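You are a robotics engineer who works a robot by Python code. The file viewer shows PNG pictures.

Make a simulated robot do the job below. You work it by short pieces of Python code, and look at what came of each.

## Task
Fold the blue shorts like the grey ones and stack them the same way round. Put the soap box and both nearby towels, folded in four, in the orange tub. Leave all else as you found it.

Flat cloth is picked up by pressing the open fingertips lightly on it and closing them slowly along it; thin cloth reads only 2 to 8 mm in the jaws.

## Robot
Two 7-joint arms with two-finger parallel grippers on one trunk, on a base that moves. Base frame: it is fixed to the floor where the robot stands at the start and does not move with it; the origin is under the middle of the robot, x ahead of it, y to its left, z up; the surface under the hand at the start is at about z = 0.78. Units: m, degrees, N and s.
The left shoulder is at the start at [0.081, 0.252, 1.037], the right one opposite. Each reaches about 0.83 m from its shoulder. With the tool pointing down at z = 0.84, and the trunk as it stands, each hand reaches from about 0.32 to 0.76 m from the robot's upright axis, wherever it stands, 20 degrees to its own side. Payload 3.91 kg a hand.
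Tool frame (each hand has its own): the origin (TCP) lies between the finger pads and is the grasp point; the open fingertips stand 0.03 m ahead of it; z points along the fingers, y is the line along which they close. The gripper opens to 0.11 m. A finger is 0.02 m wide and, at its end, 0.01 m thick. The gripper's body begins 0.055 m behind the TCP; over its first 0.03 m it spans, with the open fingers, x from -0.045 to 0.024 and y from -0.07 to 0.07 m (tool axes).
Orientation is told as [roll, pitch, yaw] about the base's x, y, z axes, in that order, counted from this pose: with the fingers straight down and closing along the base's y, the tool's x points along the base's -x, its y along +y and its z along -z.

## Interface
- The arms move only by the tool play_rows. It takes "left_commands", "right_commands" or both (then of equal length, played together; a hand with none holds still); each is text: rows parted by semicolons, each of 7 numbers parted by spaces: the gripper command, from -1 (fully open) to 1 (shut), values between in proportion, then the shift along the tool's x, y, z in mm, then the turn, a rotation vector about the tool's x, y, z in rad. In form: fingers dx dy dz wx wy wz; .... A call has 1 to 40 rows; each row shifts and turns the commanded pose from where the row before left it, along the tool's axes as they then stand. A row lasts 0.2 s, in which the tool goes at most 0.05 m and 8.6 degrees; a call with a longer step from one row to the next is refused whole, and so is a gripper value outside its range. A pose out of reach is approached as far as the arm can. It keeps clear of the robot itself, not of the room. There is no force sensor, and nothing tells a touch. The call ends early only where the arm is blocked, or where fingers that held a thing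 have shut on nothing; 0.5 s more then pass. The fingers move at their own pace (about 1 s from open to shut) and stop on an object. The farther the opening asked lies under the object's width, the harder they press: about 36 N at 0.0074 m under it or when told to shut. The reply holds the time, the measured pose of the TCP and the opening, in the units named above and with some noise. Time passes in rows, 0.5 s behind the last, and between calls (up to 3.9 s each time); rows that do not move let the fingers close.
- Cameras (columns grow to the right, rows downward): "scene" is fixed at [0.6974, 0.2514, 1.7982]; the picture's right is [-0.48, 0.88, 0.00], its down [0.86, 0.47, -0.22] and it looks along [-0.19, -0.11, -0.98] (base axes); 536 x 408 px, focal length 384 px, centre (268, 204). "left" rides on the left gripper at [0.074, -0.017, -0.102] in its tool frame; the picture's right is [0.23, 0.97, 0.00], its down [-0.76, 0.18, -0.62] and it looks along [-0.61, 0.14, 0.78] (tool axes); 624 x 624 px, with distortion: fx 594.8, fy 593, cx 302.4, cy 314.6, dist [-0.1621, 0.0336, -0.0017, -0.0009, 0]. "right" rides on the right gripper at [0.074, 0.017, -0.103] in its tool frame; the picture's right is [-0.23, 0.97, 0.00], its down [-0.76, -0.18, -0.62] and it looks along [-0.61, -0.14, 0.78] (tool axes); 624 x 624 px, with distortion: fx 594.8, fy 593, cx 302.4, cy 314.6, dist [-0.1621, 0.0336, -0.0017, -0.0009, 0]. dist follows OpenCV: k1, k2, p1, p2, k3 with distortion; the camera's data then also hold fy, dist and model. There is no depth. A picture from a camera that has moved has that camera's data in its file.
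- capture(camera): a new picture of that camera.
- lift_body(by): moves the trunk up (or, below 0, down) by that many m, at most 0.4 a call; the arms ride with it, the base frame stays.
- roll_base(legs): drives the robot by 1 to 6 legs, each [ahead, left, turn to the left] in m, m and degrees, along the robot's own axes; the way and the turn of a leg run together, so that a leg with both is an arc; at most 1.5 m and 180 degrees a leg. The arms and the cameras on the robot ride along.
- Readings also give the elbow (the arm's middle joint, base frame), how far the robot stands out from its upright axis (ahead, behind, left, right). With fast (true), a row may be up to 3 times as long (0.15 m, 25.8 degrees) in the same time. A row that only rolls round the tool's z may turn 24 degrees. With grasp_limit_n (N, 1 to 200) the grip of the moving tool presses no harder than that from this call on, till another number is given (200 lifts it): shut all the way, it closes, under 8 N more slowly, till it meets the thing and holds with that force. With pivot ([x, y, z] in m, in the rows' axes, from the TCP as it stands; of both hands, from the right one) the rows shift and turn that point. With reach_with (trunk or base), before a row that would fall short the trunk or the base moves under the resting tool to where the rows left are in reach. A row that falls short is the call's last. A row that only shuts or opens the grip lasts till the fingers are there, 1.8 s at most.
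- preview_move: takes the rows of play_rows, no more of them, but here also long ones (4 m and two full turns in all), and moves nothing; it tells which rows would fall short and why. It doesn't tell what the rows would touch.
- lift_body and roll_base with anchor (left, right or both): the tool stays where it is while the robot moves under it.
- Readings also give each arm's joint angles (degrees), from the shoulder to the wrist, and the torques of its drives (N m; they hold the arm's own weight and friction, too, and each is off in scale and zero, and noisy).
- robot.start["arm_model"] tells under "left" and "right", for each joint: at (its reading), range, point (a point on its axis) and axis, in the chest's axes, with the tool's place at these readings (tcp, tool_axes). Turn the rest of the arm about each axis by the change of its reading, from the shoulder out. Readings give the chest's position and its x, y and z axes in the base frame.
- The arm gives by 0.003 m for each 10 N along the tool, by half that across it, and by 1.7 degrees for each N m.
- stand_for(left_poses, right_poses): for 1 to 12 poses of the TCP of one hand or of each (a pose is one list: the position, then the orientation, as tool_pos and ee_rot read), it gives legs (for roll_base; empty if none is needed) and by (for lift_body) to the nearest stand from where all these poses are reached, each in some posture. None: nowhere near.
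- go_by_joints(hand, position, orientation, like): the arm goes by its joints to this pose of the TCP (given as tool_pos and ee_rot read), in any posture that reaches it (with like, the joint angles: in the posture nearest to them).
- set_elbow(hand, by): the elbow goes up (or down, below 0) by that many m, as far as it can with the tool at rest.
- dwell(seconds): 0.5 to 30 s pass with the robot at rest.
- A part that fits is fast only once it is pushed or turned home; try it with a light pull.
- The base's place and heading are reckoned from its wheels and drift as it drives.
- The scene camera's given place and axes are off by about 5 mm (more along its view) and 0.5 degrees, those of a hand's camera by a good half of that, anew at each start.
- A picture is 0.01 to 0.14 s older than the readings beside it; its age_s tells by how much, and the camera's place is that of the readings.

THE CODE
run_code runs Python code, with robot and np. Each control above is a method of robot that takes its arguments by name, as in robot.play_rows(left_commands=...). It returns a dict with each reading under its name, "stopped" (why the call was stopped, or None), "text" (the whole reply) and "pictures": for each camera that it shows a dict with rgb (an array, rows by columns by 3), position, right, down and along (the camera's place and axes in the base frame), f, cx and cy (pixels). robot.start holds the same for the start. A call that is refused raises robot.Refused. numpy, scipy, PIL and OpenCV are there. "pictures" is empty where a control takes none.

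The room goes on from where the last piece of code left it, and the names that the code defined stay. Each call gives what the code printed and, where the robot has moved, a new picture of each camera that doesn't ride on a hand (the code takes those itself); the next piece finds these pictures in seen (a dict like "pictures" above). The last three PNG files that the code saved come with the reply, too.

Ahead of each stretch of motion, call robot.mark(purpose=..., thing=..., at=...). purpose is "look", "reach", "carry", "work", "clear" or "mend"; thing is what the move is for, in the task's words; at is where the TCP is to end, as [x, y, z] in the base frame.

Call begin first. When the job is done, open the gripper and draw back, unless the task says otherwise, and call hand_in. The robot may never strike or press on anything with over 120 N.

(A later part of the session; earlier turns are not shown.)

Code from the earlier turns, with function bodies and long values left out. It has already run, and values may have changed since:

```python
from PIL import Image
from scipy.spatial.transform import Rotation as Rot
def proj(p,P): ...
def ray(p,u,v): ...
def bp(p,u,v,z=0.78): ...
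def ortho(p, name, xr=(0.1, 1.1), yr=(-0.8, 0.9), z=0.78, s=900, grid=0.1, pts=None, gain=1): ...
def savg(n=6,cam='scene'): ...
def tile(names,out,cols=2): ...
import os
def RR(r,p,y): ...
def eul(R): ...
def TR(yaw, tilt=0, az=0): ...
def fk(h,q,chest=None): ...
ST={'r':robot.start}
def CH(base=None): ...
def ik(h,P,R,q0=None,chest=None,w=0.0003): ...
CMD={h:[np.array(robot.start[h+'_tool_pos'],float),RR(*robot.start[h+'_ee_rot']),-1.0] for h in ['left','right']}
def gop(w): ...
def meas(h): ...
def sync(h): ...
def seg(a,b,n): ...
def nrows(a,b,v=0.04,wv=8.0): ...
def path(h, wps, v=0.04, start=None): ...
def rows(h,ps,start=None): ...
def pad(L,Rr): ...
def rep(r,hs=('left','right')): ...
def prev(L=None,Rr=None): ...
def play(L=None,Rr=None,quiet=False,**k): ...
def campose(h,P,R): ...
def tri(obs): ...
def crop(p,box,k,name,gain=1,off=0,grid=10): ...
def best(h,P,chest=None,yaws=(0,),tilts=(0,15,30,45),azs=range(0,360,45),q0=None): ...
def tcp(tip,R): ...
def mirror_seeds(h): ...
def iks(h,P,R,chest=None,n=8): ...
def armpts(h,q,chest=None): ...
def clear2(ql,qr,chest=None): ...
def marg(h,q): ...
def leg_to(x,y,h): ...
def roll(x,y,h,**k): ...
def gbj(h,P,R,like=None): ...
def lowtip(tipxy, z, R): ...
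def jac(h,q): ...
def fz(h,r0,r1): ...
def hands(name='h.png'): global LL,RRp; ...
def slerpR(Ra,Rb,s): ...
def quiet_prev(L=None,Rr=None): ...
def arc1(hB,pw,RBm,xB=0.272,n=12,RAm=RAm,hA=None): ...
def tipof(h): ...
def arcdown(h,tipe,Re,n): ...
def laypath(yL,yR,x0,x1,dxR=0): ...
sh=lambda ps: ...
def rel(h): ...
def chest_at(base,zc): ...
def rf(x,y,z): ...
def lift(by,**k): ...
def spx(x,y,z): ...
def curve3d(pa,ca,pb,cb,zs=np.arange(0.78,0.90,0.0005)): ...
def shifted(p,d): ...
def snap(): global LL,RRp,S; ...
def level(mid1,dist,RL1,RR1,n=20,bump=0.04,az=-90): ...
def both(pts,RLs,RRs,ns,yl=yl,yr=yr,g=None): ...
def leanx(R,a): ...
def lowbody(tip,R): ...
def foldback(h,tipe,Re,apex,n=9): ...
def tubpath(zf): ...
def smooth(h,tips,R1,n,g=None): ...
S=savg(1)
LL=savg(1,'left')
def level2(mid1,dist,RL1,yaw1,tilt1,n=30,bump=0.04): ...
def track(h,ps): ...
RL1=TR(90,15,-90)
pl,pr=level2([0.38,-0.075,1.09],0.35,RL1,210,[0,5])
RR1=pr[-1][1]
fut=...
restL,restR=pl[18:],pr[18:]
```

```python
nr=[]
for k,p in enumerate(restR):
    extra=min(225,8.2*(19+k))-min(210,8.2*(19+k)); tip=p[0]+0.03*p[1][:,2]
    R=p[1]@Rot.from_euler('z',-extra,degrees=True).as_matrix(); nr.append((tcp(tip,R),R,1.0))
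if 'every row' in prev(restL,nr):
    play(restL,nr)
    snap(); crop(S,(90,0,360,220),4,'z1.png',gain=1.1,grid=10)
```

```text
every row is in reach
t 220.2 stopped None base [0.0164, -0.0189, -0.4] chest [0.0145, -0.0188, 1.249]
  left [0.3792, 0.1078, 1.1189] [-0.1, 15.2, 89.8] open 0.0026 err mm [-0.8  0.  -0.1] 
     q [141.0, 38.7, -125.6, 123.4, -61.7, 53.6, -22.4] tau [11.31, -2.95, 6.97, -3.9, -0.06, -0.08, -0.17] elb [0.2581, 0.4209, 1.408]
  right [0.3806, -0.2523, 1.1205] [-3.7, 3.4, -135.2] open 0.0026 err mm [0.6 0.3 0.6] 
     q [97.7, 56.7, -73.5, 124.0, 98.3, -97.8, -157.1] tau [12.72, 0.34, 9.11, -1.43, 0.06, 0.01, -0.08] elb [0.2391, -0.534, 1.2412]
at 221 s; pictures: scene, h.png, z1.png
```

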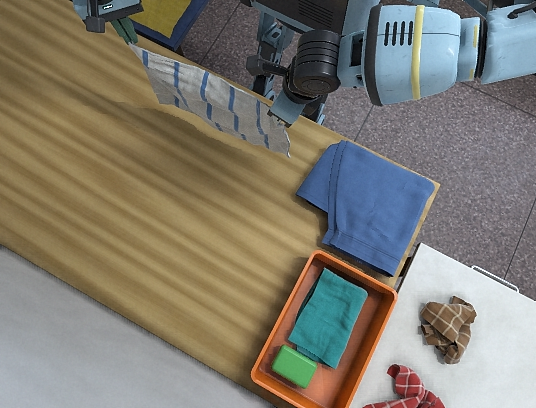

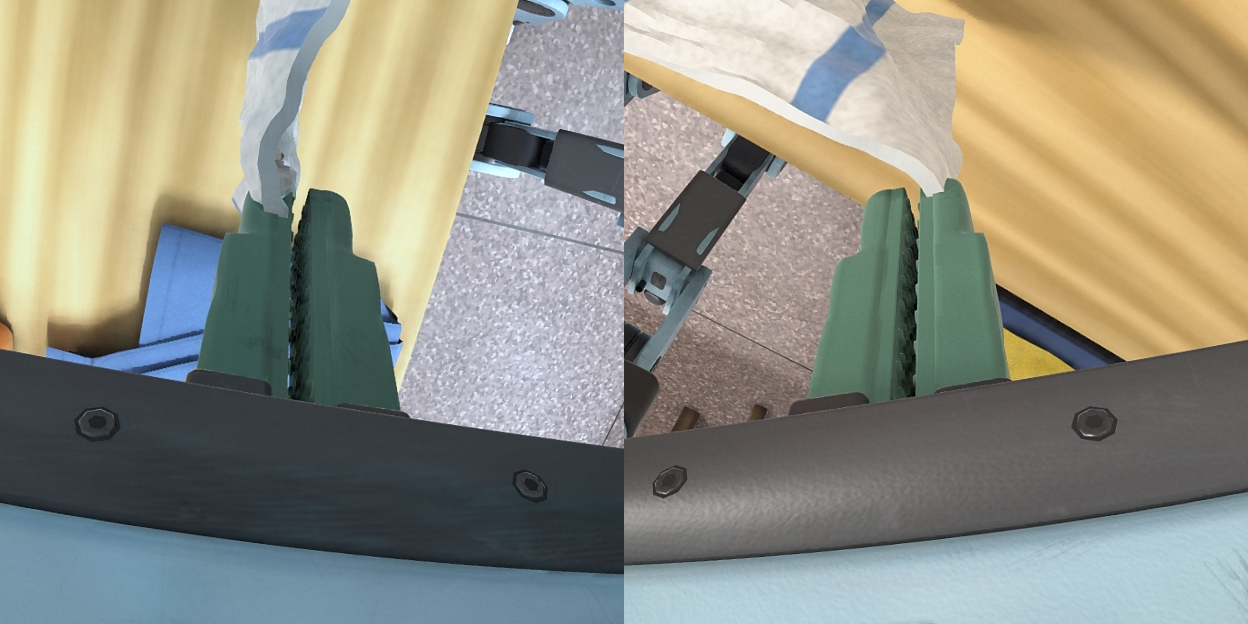

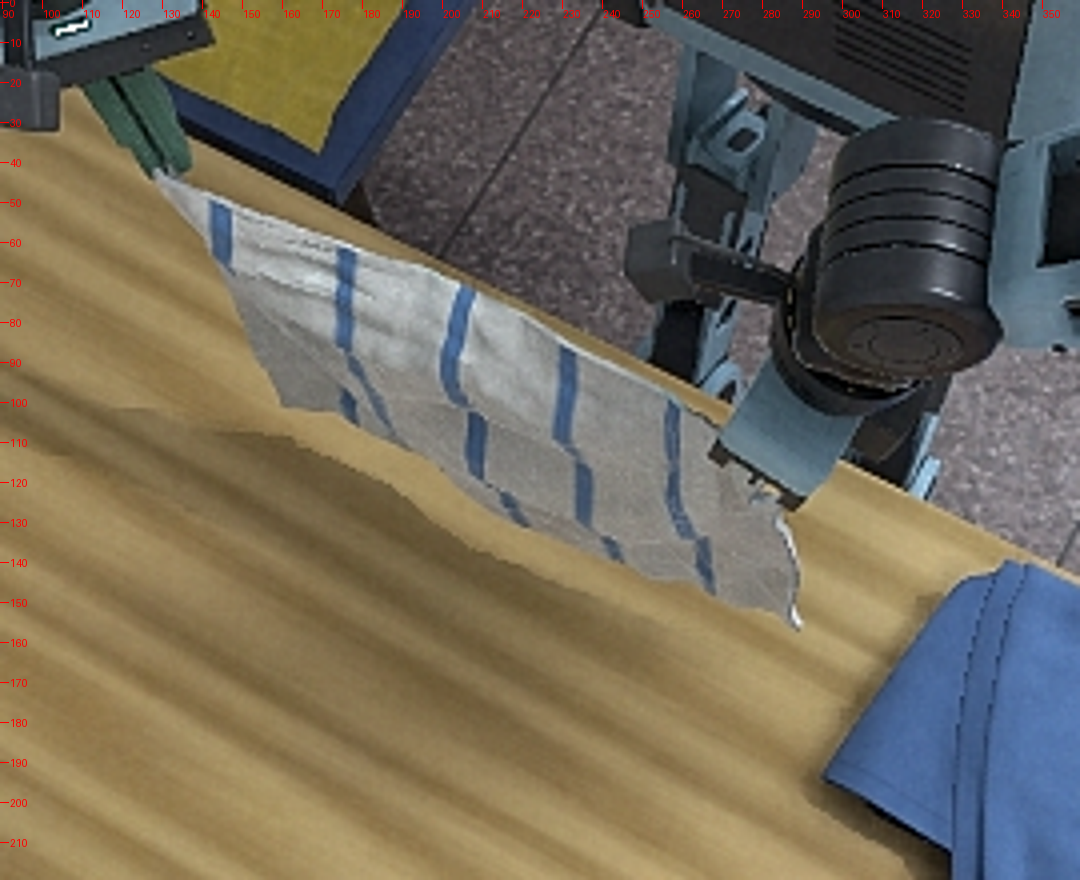

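```python
for z in (0.82,0.84,0.86): print(z,bp(S,160,101,z).round(3),bp(S,289,157,z).round(3))
yl,yr=0.104,-0.256
pl,pr=both([(0.385,1.045),(0.49,0.955),(0.605,0.868)],[RL1,leanx(RL1,5),leanx(RL1,15)],[TR(222,5,90),leanx(TR(214,4,90),8),leanx(TR(204,2,90),16)],[2,5,5],yl=yl,yr=yr)
print(track('right',pr)[[1,6,-1]])
if 'every row' in prev(pl,pr):
    robot.mark(purpose='work',thing='striped towel',at=pl[-1][0].tolist())
    play(pl,pr); snap(); S=savg(); ortho(S,'o.png',xr=(0.25,0.75),yr=(-0.45,0.25),z=0.784,s=1800,grid=0.05,gain=1.1)
```

```text
0.82 [ 0.39  -0.259  0.82 ] [0.363 0.133 0.82 ]
0.84 [ 0.397 -0.248  0.84 ] [0.37  0.135 0.84 ]
0.86 [ 0.403 -0.238  0.86 ] [0.377 0.138 0.86 ]
[[  93   58  -77  124   92  -93 -156    0    0]
 [  85   50  -82  106   75  -81 -158    0    0]
 [  80   36  -84   77   65  -67 -160    0    0]]
every row is in reach
t 226.0 stopped None base [0.0164, -0.019, -0.4] chest [0.0141, -0.0189, 1.2495]
  left [0.5974, 0.1117, 0.8967] [-15.6, 14.6, 86.0] open 0.0026 err mm [-0.1 -0.1  0.7] 
     q [101.3, 22.9, -123.3, 73.9, -80.8, 37.1, -43.0] tau [18.84, -0.32, 6.47, -2.28, -0.23, -0.39, -0.05] elb [0.3509, 0.338, 1.2299]
  right [0.5972, -0.2564, 0.8988] [4.9, 15.8, -154.9] open 0.0026 err mm [0.5 0.6 2. ] 
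     q [79.4, 35.9, -83.6, 77.5, 64.2, -66.5, -159.7] tau [17.13, 2.31, 9.08, 0.76, -0.33, 0.22, 0.05] elb [0.3001, -0.443, 1.1431]
at 227 s; pictures: scene, h.png, o.png
```

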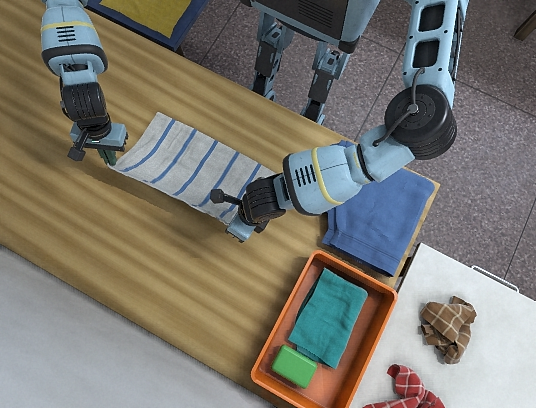

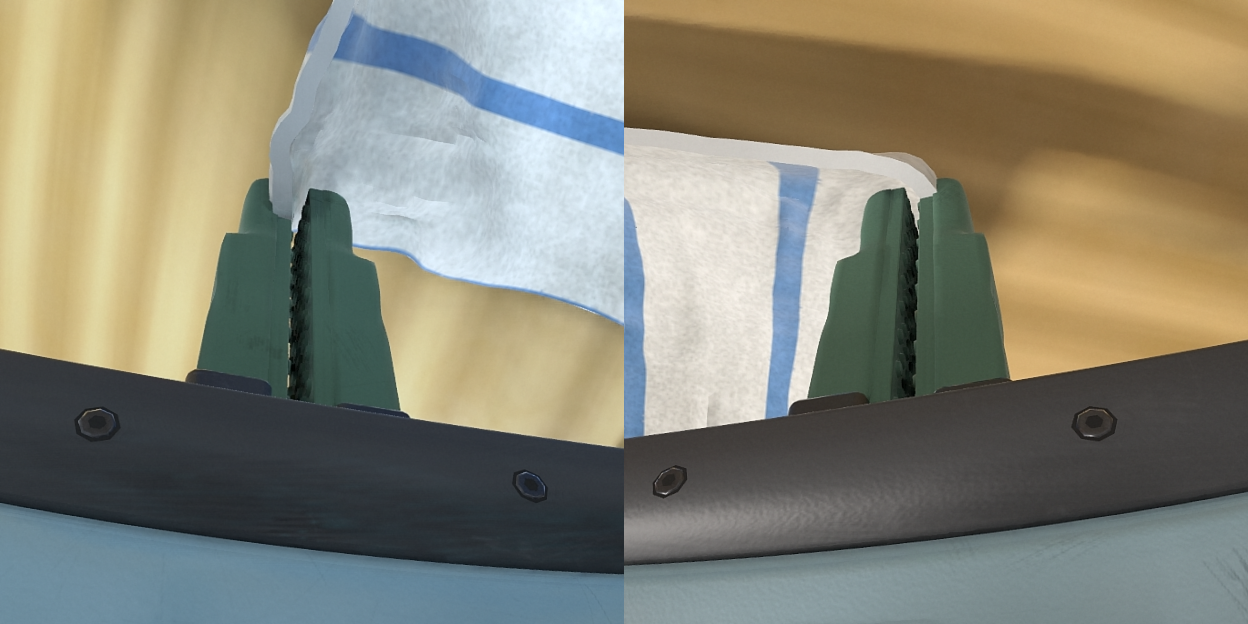

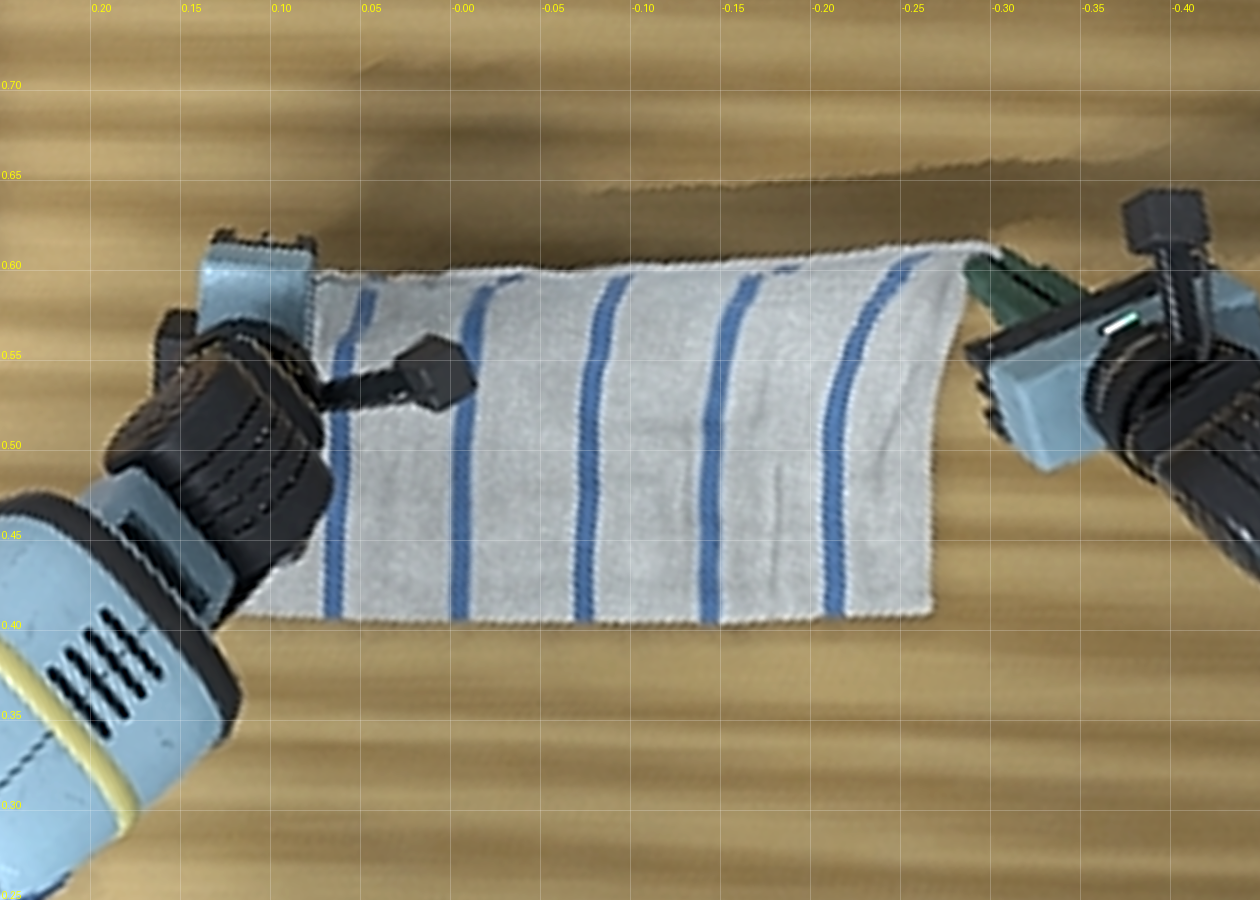

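```python
RLe=leanx(TR(90,10,-90),33); RRe=leanx(TR(222,5,90),25)
eL=[0.428,0.105,0.812]; eR=[0.420,-0.259,0.810]
print(lowbody(eL,RLe),lowbody(eR,RRe))
pl=foldback('left',eL,RLe,0.035); pr=foldback('right',eR,RRe,0.035)
print(track('right',pr)[[2,5,-1]])
if 'every row' in prev(pl,pr):
    robot.mark(purpose='work',thing='striped towel',at=pl[-1][0].tolist())
    play(pl,pr); snap(); S=savg(); ortho(S,'o.png',xr=(0.25,0.75),yr=(-0.45,0.25),z=0.788,s=1800,grid=0.05,gain=1.1)
    ortho(RRp,'a.png',xr=(0.36,0.56),yr=(-0.32,-0.12),z=0.785,s=3000,grid=0.05)
    ortho(LL,'b.png',xr=(0.36,0.56),yr=(-0.02,0.18),z=0.785,s=3000,grid=0.05)
    tile(['b.png','a.png'],'t.png'); os.remove('a.png'); os.remove('b.png')
```

```text
0.837525743429094 0.8545455541528394
[[  78   46  -85   98   58  -67 -154    0    0]
 [  73   53  -88  112   47  -64 -149    0    0]
 [  64   57  -93  119   31  -59 -145    0    0]]
every row is in reach
t 229.2 stopped None base [0.0163, -0.019, -0.4] chest [0.014, -0.0189, 1.2494]
  left [0.4115, 0.11, 0.8369] [-33.4, 8.3, 84.5] open 0.0026 err mm [-0.4 -0.2  0.1] 
     q [86.9, 35.2, -123.9, 117.6, -163.5, 59.1, 22.9] tau [13.12, 0.04, 6.44, 1.85, -0.47, 0.2, -0.06] elb [0.309, 0.4039, 1.159]
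  right [0.4072, -0.261, 0.8382] [13.7, 21.7, -134.2] open 0.0026 err mm [-0.2  0.6  1.1] 
     q [65.7, 57.1, -94.0, 118.9, 30.8, -58.8, -144.3] tau [10.91, 4.31, 8.1, 2.3, -0.31, 0.03, -0.12] elb [0.1988, -0.535, 1.1251]
at 229 s; pictures: scene, h.png, o.png, t.png
```

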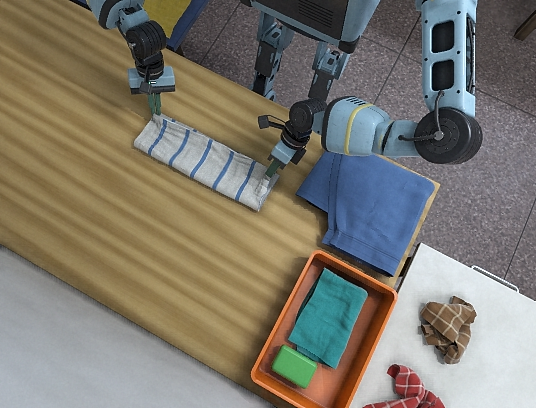

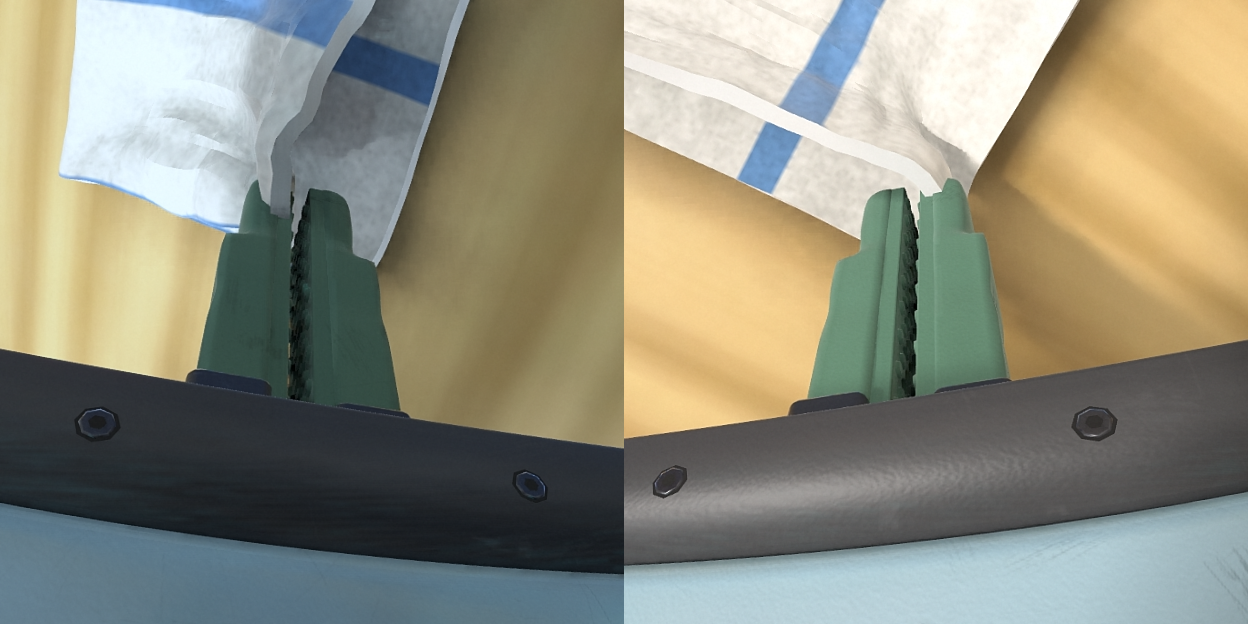

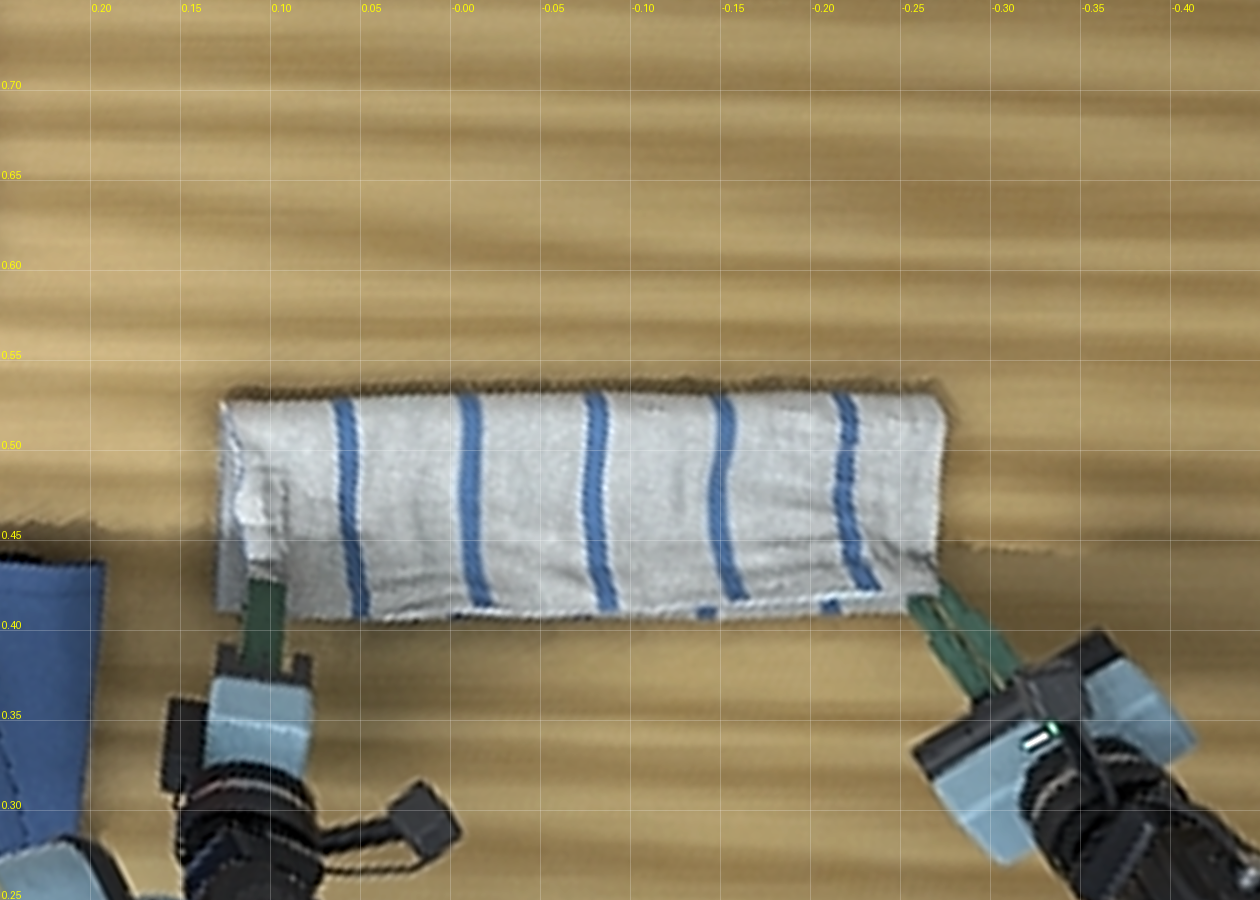

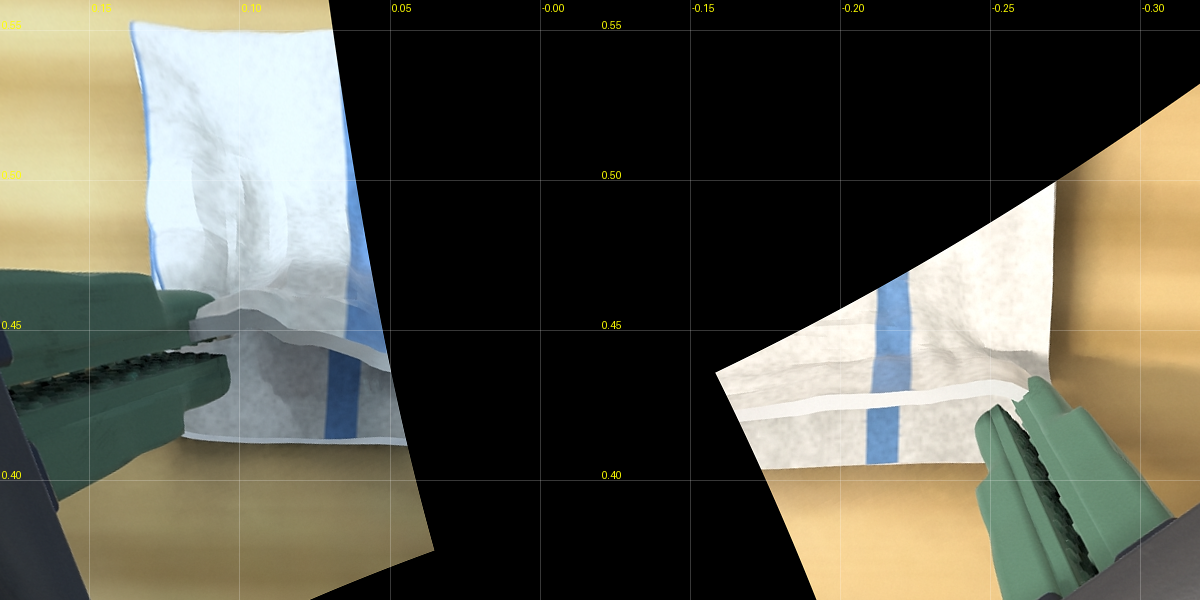

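```python
snap(); S=savg(6)
ortho(S,'o.png',xr=(0.3,0.65),yr=(-0.38,0.24),z=0.785,s=1800,grid=0.05)
Image.fromarray(S['rgb']).resize((1072,816),Image.LANCZOS).save('s.png')
print(tipof('left'),tipof('right'))
```

```text
[0.428 0.105 0.812] [ 0.42  -0.259  0.81 ]
at 229 s; pictures: h.png, o.png, s.png
```

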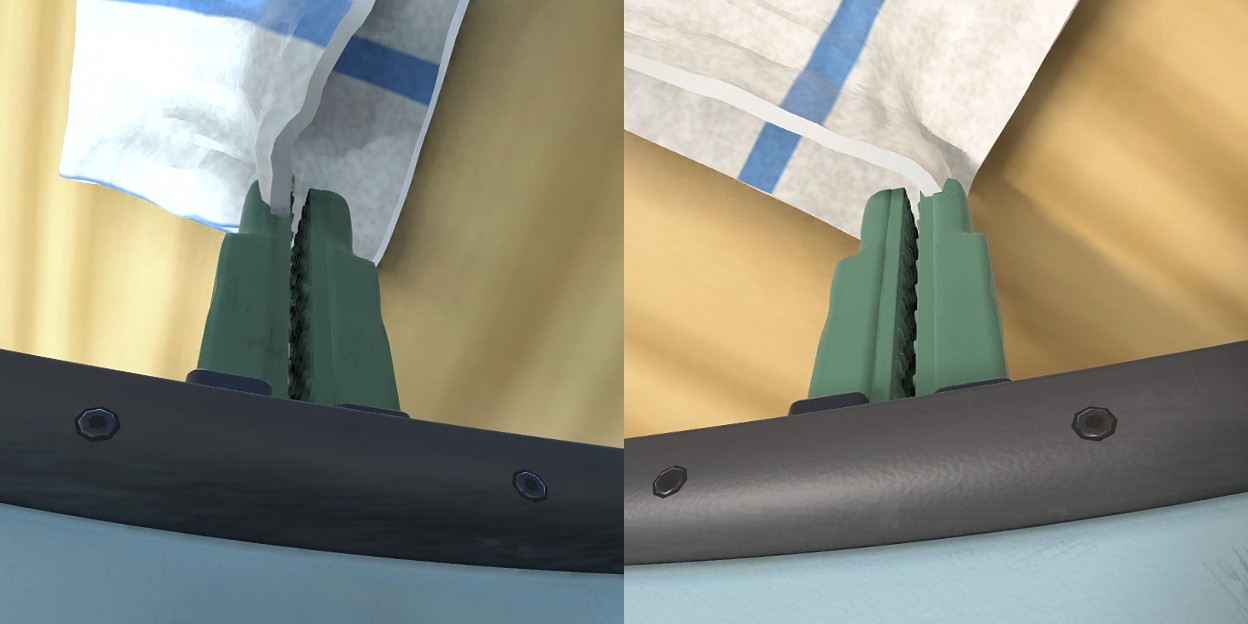

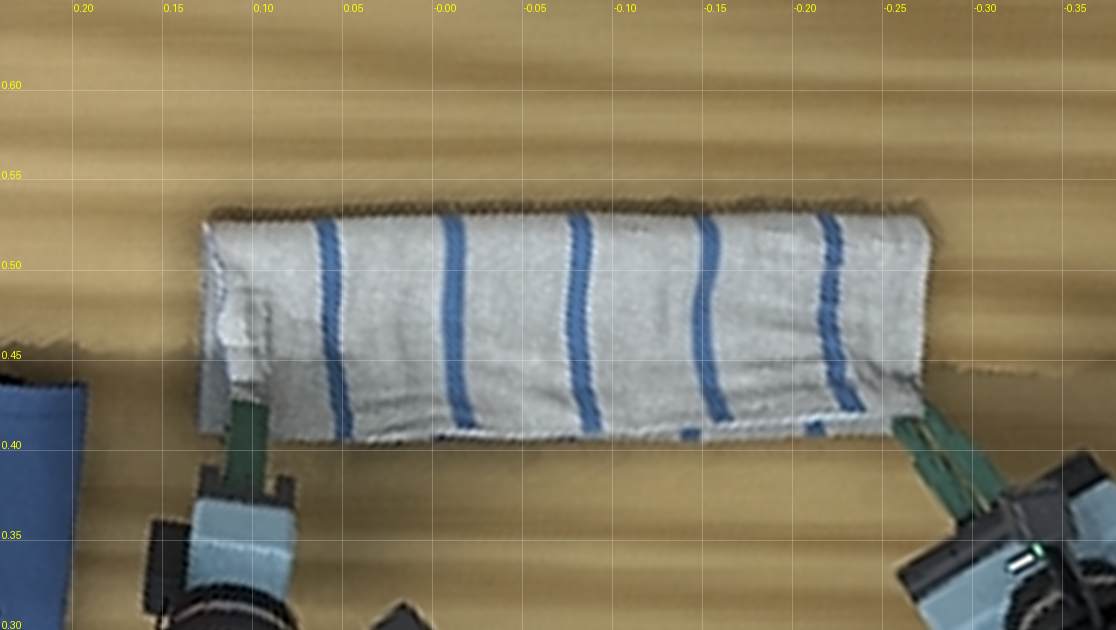

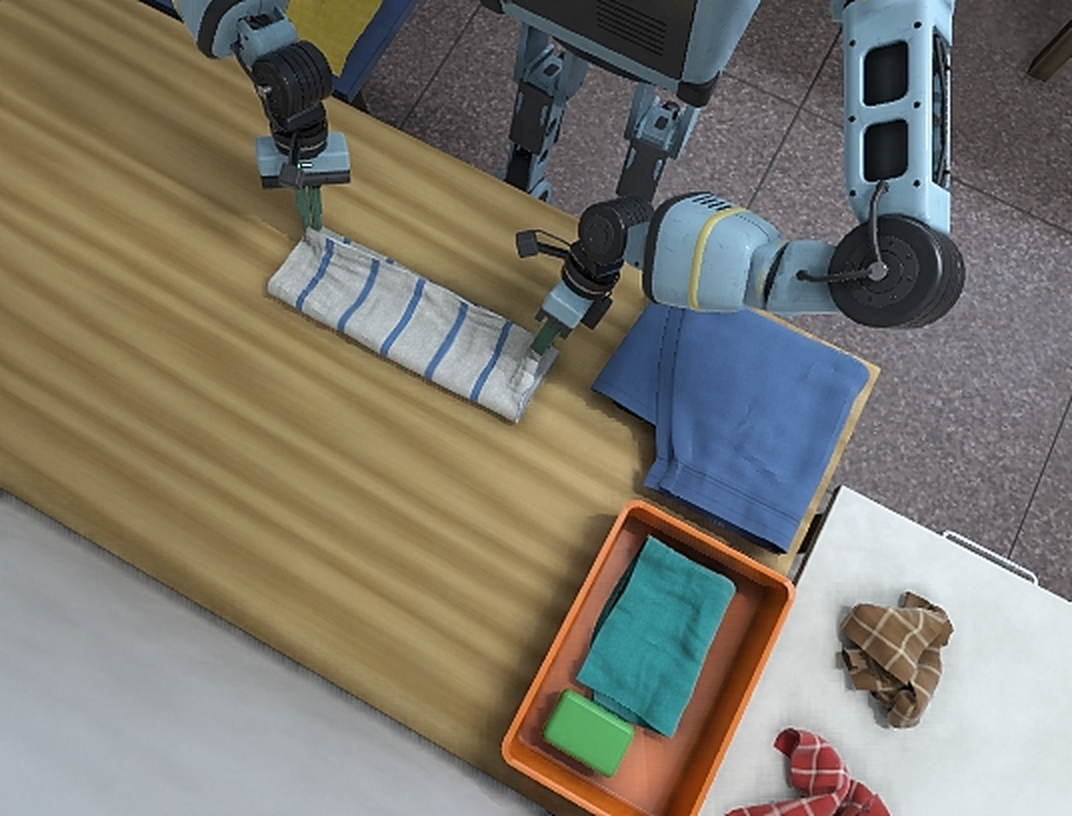

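```python
tl=np.array([0.425,0.111,0.799]); tr_=np.array([0.416,-0.253,0.798])
L=path('left',[(tcp(tl,RLe),RLe,None,2)]); Rr=path('right',[(tcp(tr_,RRe),RRe,None,2)])
g=gop(0.018)
L+=path('left',[(None,None,g,1),(None,None,g,1)],start=L[-1]); Rr+=path('right',[(None,None,g,1),(None,None,g,1)],start=Rr[-1])
L2=path('left',[(tcp(tl+[-0.03,0.003,0.006],RLe),RLe,g,2),(tcp(tl+[-0.045,0.0,0.065],RLe),RLe,g,2)],start=L[-1])
R2=path('right',[(tcp(tr_+[-0.026,-0.015,0.006],RRe),RRe,g,2),(tcp(tr_+[-0.04,-0.03,0.065],RRe),RRe,g,2)],start=Rr[-1])
prev(L+L2,Rr+R2)
```

```text
left hand would fall short: row 2, 5, 6 (row 2: joint 5 at its end (1 is at the shoulder); short by 0.004 m and 0.0 degrees; another posture of the arm reaches the last pose; with reach_with the robot looks for a place from which the rows are in reach)
at 229 s; pictures: scene
```

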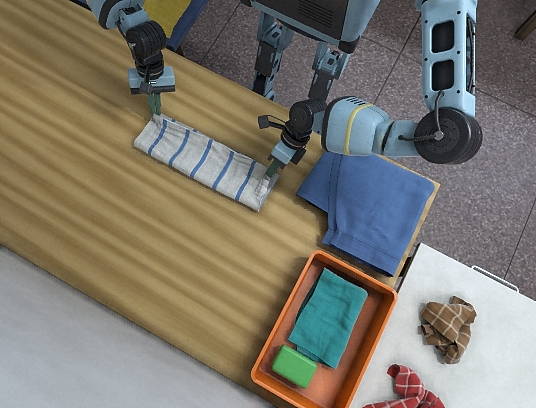

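```python
def mk(Ra,Rb,Rc):
    L=path('left',[(tcp(tl,Ra),Ra,None,2)])
    L+=path('left',[(None,None,g,1),(None,None,g,1)],start=L[-1])
    L+=path('left',[(tcp(tl+[-0.03,0.003,0.006],Rb),Rb,g,2),(tcp(tl+[-0.045,0.0,0.065],Rc),Rc,g,2)],start=L[-1])
    return L
for nm,(ya,ti,le) in {'a':(90,10,28),'b':(90,14,33),'c':(90,6,33),'d':(84,10,33),'e':(90,14,28),'f':(90,10,38),'g':(96,10,33)}.items():
    Ra=leanx(TR(ya,ti,-90),le)
    Lx=mk(Ra,Ra,Ra)
    t=robot.preview_move(left_commands=rows('left',Lx))['text']
    print(nm,t[:150])
```

```text
a every row is in reach
b left hand would fall short: row 1, 2, 5, 6 (row 1: joint 5 at its end (1 is at the shoulder); short by 0.005 m and 1.0 degrees; another posture of the
c left hand would fall short: row 6 (row 6: joint 5 at its end (1 is at the shoulder); short by 0.01 m and 0.0 degrees; another posture of the arm reach
d left hand would fall short: row 2, 5, 6 (row 2: joint 5 at its end (1 is at the shoulder); short by 0.004 m and 2.0 degrees; another posture of the ar
e every row is in reach
f left hand would fall short: row 1, 2, 5, 6 (row 1: joint 5 at its end (1 is at the shoulder); short by 0.008 m and 2.0 degrees; another posture of the
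g left hand would fall short: row 2, 5, 6 (row 2: joint 5 at its end (1 is at the shoulder); short by 0.004 m and 2.0 degrees; another posture of the ar
at 229 s; pictures: scene
```

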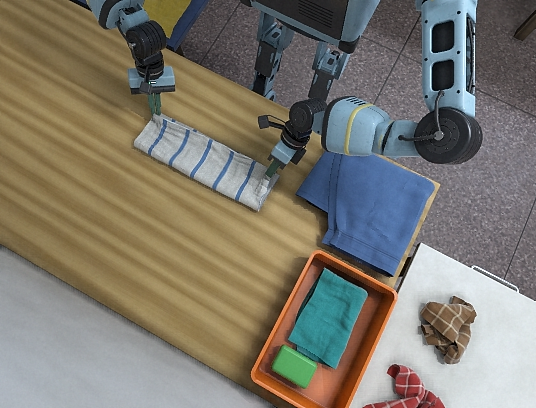

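```python
Ra=leanx(TR(90,10,-90),28)
Lall=mk(Ra,Ra,Ra)
robot.mark(purpose='work',thing='striped towel',at=list(map(float,tcp(tl,Ra))))
r=play(Lall[:2],Rr[:2])
robot.mark(purpose='clear',thing='striped towel',at=list(map(float,Lall[-1][0])))
r=play(Lall[2:],Rr[2:]+R2)
snap(); S=savg(6)
ortho(S,'o.png',xr=(0.3,0.65),yr=(-0.38,0.24),z=0.785,s=1800,grid=0.05)
```

```text
t 230.2 stopped None base [0.0164, -0.019, -0.4] chest [0.0141, -0.019, 1.2494]
  left [0.411, 0.1155, 0.8252] [-28.4, 8.9, 85.3] open 0.0026 err mm [-0.1 -0.7  0.1] 
     q [87.7, 35.3, -124.5, 115.2, -157.2, 54.5, 20.0] tau [12.55, 0.07, 6.14, 1.79, -0.49, 0.27, -0.06] elb [0.3091, 0.4041, 1.1631]
  right [0.4035, -0.2562, 0.8269] [13.7, 21.7, -134.3] open 0.0026 err mm [ 0.1 -0.6  1.8] 
     q [64.4, 55.8, -94.3, 118.0, 28.8, -58.6, -143.0] tau [10.05, 3.71, 7.92, 2.38, -0.43, 0.15, -0.11] elb [0.2, -0.5301, 1.117]
t 236.7 stopped None base [0.0163, -0.019, -0.4] chest [0.014, -0.0189, 1.2493]
  left [0.3658, 0.1166, 0.8895] [-28.4, 8.9, 85.3] open 0.0176 err mm [-0.3  0.4 -0.6] 
     q [91.7, 40.4, -121.9, 131.1, -154.6, 65.3, 20.2] tau [12.13, -0.42, 5.84, 1.59, -0.48, 0.23, -0.08] elb [0.2989, 0.4279, 1.1859]
  right [0.3627, -0.2858, 0.8912] [13.8, 21.7, -134.1] open 0.0182 err mm [-0.7 -0.2  1.1] 
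     q [67.4, 67.9, -92.8, 132.9, 32.5, -62.6, -144.5] tau [8.9, 4.36, 8.01, 2.29, -0.3, 0.01, -0.01] elb [0.1579, -0.568, 1.159]
at 237 s; pictures: scene, h.png, o.png
```

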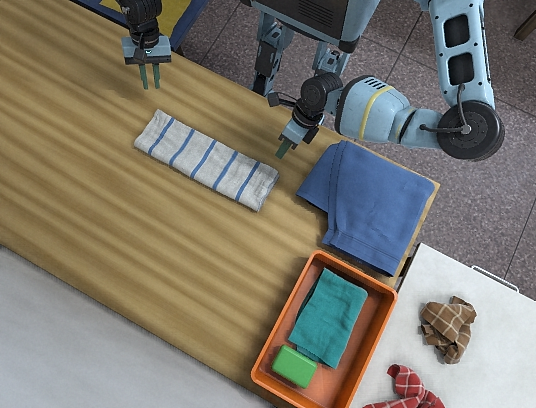

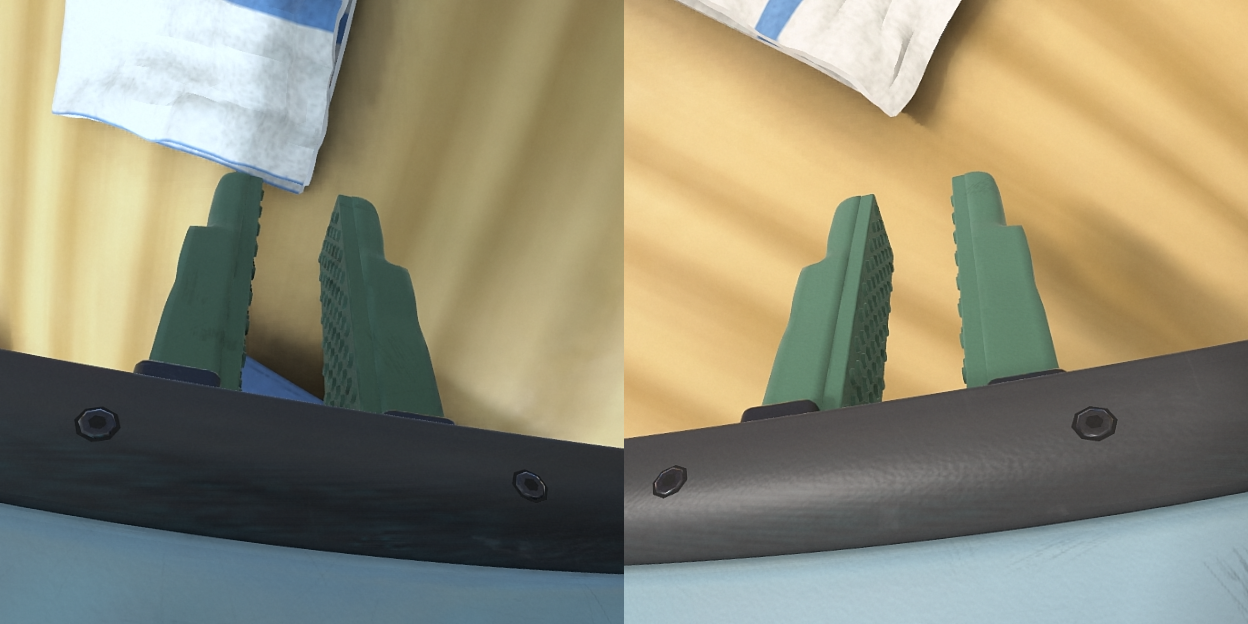

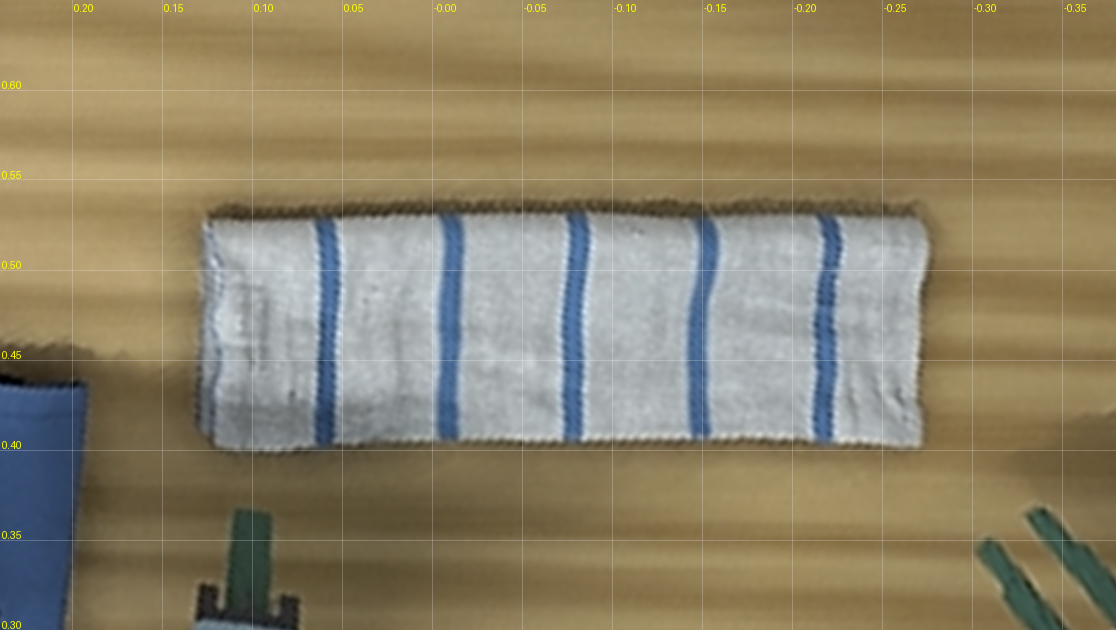

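```python
RM=TR(0.5,7,0); M=np.array([0.468,-0.072])
L=smooth('left',[[0.425,0.02,0.875],[M[0]-0.003,M[1],0.845]],RM,13,g=gop(0.056))
Rp=leanx(TR(200,0,0),15)
Rr=smooth('right',[[0.36,-0.33,0.91],[0.36,-0.39,0.95]],Rp,10,g=-1)
prev(L,Rr)
print(lowbody([M[0],M[1],0.784],RM))
```

```text
every row is in reach
0.8653672252170597
at 237 s; pictures: scene
```

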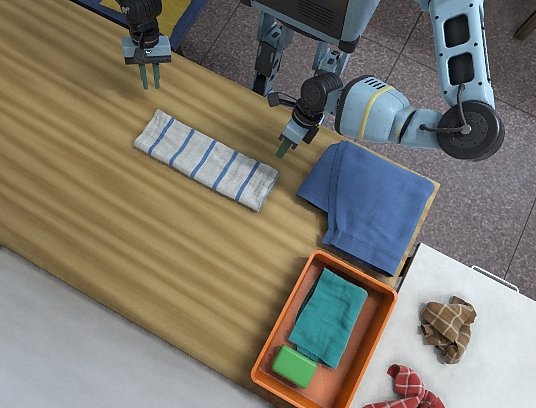

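```python
robot.mark(purpose='reach',thing='striped towel',at=list(map(float,lowtip(M,0.784,RM))))
r=play(L,Rr)
snap(); S=savg(4)
ortho(LL,'o.png',xr=(0.35,0.6),yr=(-0.32,0.18),z=0.787,s=2000,grid=0.05,pts=[M])
ortho(S,'o2.png',xr=(0.3,0.65),yr=(-0.38,0.24),z=0.787,s=1500,grid=0.05,pts=[M])
```

```text
Traceback (most recent call last):
  File "code95", line 2, in <module>
    r=play(L,Rr)
  File "code4", line 84, in play
    r=robot.play_rows(**kw); ST['r']=r
Refused: row 5 steps farther than a row can; nothing moved
at 237 s; pictures: scene
```

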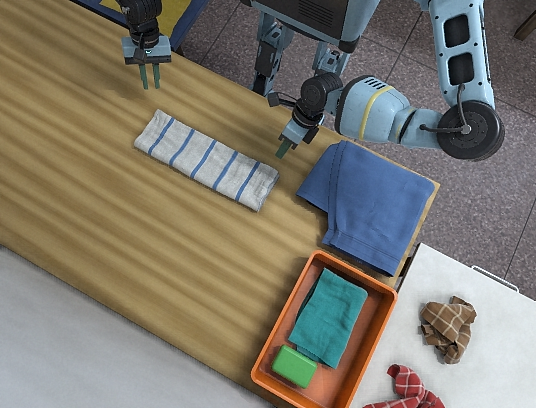

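```python
L=smooth('left',[[0.425,0.02,0.875],[M[0]-0.003,M[1],0.845]],RM,16,g=gop(0.056))
robot.mark(purpose='reach',thing='striped towel',at=list(map(float,lowtip(M,0.784,RM))))
r=play(L,Rr)
snap(); S=savg(4)
ortho(LL,'o.png',xr=(0.35,0.6),yr=(-0.32,0.18),z=0.787,s=2000,grid=0.05,pts=[M])
ortho(S,'o2.png',xr=(0.3,0.65),yr=(-0.38,0.24),z=0.787,s=1500,grid=0.05,pts=[M])
```

```text
t 240.3 stopped None base [0.0164, -0.019, -0.4] chest [0.0139, -0.0192, 1.2495]
  left [0.4607, -0.0724, 0.875] [0.0, -6.7, 0.5] open 0.0547 err mm [-0.6 -0.4  0.2] 
     q [101.9, -5.7, -125.6, 77.1, -88.1, 54.7, -95.2] tau [17.17, 0.07, 6.5, -2.73, -0.23, 0.08, -0.01] elb [0.3629, 0.1739, 1.2332]
  right [0.3527, -0.3901, 0.9804] [5.1, 14.1, -159.2] open 0.1101 err mm [ 0.5 -0.1  1.4] 
     q [77.3, 85.2, -82.7, 133.8, 65.1, -70.0, -147.5] tau [6.68, 4.9, 8.48, 0.39, -0.17, 0.17, -0.08] elb [0.0858, -0.6001, 1.2259]
at 240 s; pictures: scene, h.png, o.png, o2.png
```

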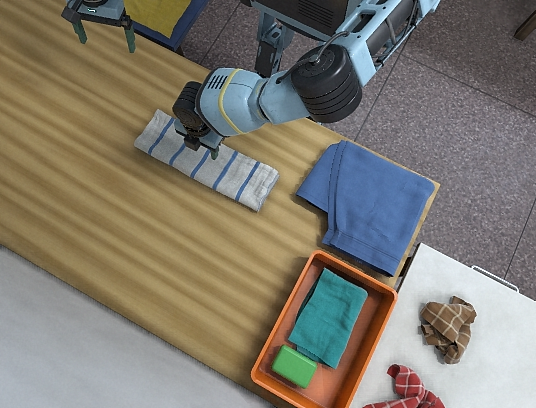

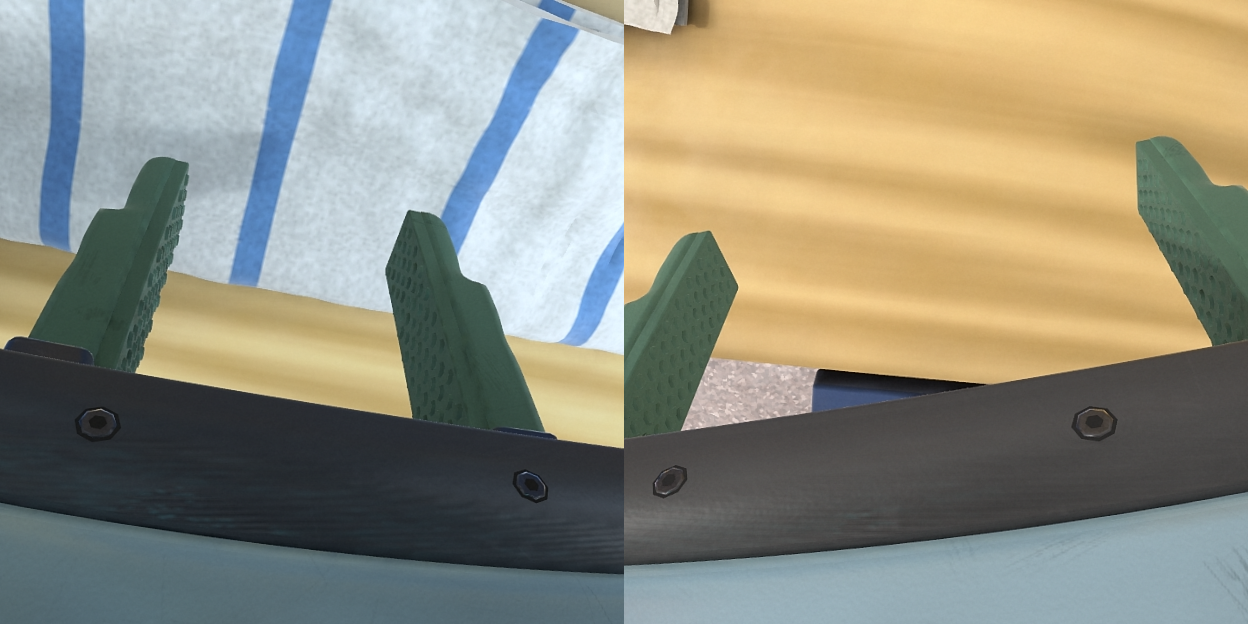

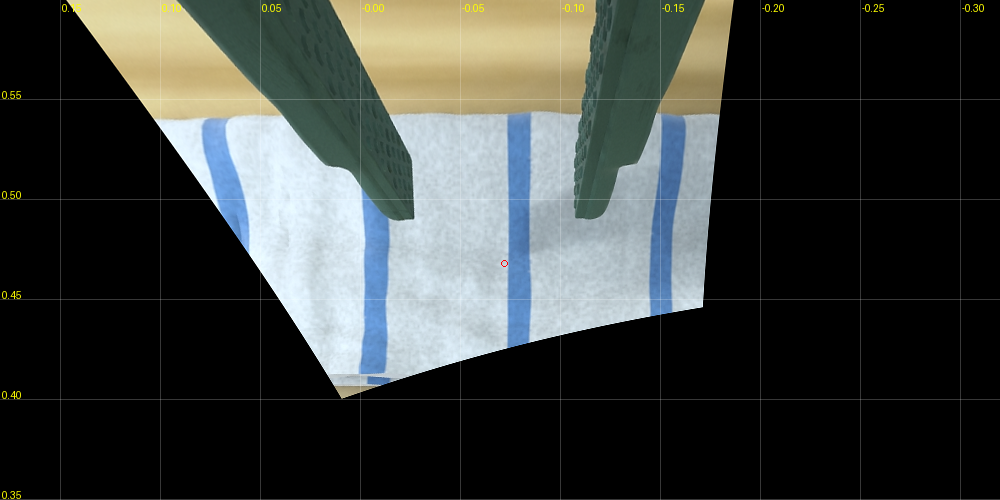

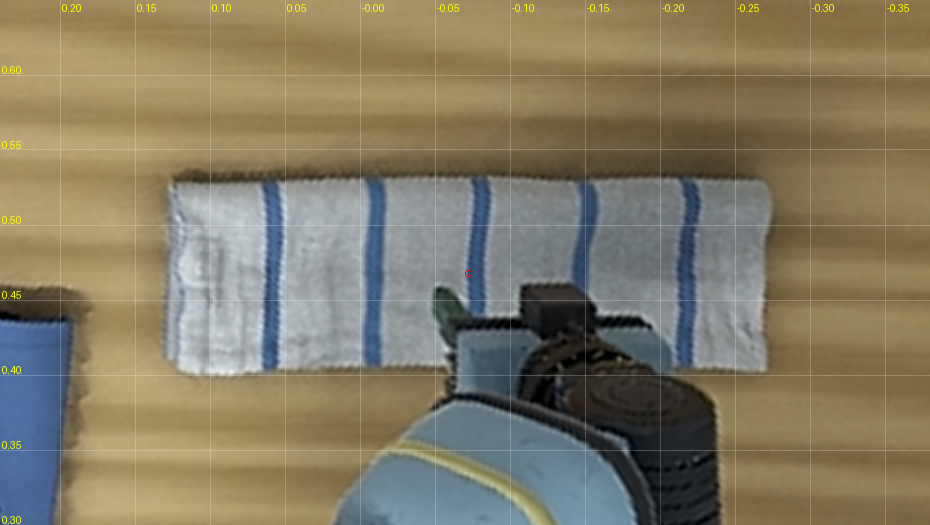

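```python
M=np.array([0.469,-0.073])
L=path('left',[(lowtip(M,0.80,RM),RM,None,2),(lowtip(M,0.784,RM),RM,None,2)])
r=play(L)
hands()
```

```text
t 241.6 stopped None base [0.0163, -0.0189, -0.4] chest [0.0136, -0.0187, 1.2493]
  left [0.4659, -0.0737, 0.8173] [0.0, -6.8, 0.7] open 0.0547 err mm [ 0.6 -0.7  2.3] 
     q [91.9, -6.8, -124.2, 67.9, -94.4, 54.7, -98.1] tau [13.34, -2.02, 5.04, -1.45, -0.12, -0.03, -0.06] elb [0.3549, 0.168, 1.1761]
at 242 s; pictures: scene, h.png
```

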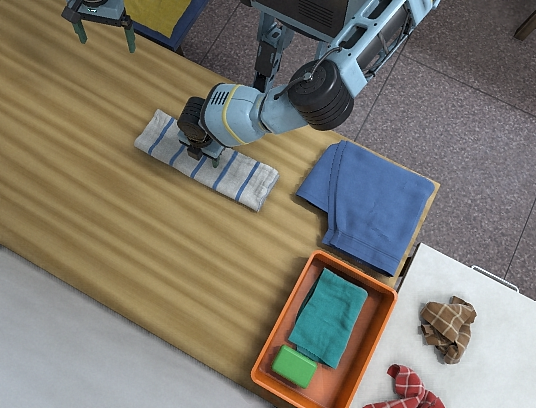

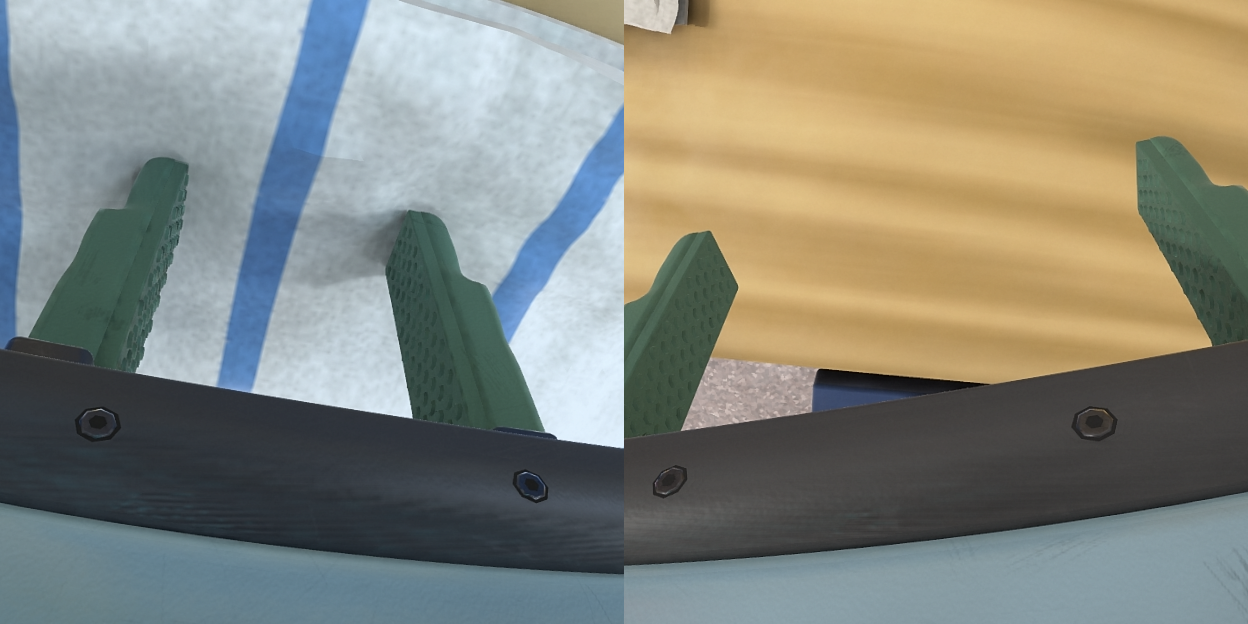

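```python
L=path('left',[(lowtip(M,0.783,RM),RM,gop(0.046),1),(None,None,1.0,4)])
r=play(L)
hands()
```

```text
t 243.7 stopped None base [0.0163, -0.0189, -0.4] chest [0.0134, -0.0187, 1.2492]
  left [0.4661, -0.0735, 0.8173] [0.0, -7.4, 0.6] open 0.0083 err mm [ 0.8 -0.5  3.3] 
     q [92.0, -6.8, -124.4, 68.3, -95.0, 54.5, -97.5] tau [12.74, -2.69, 4.59, -2.1, -0.28, -0.27, 0.03] elb [0.355, 0.168, 1.1771]
at 244 s; pictures: scene, h.png
```

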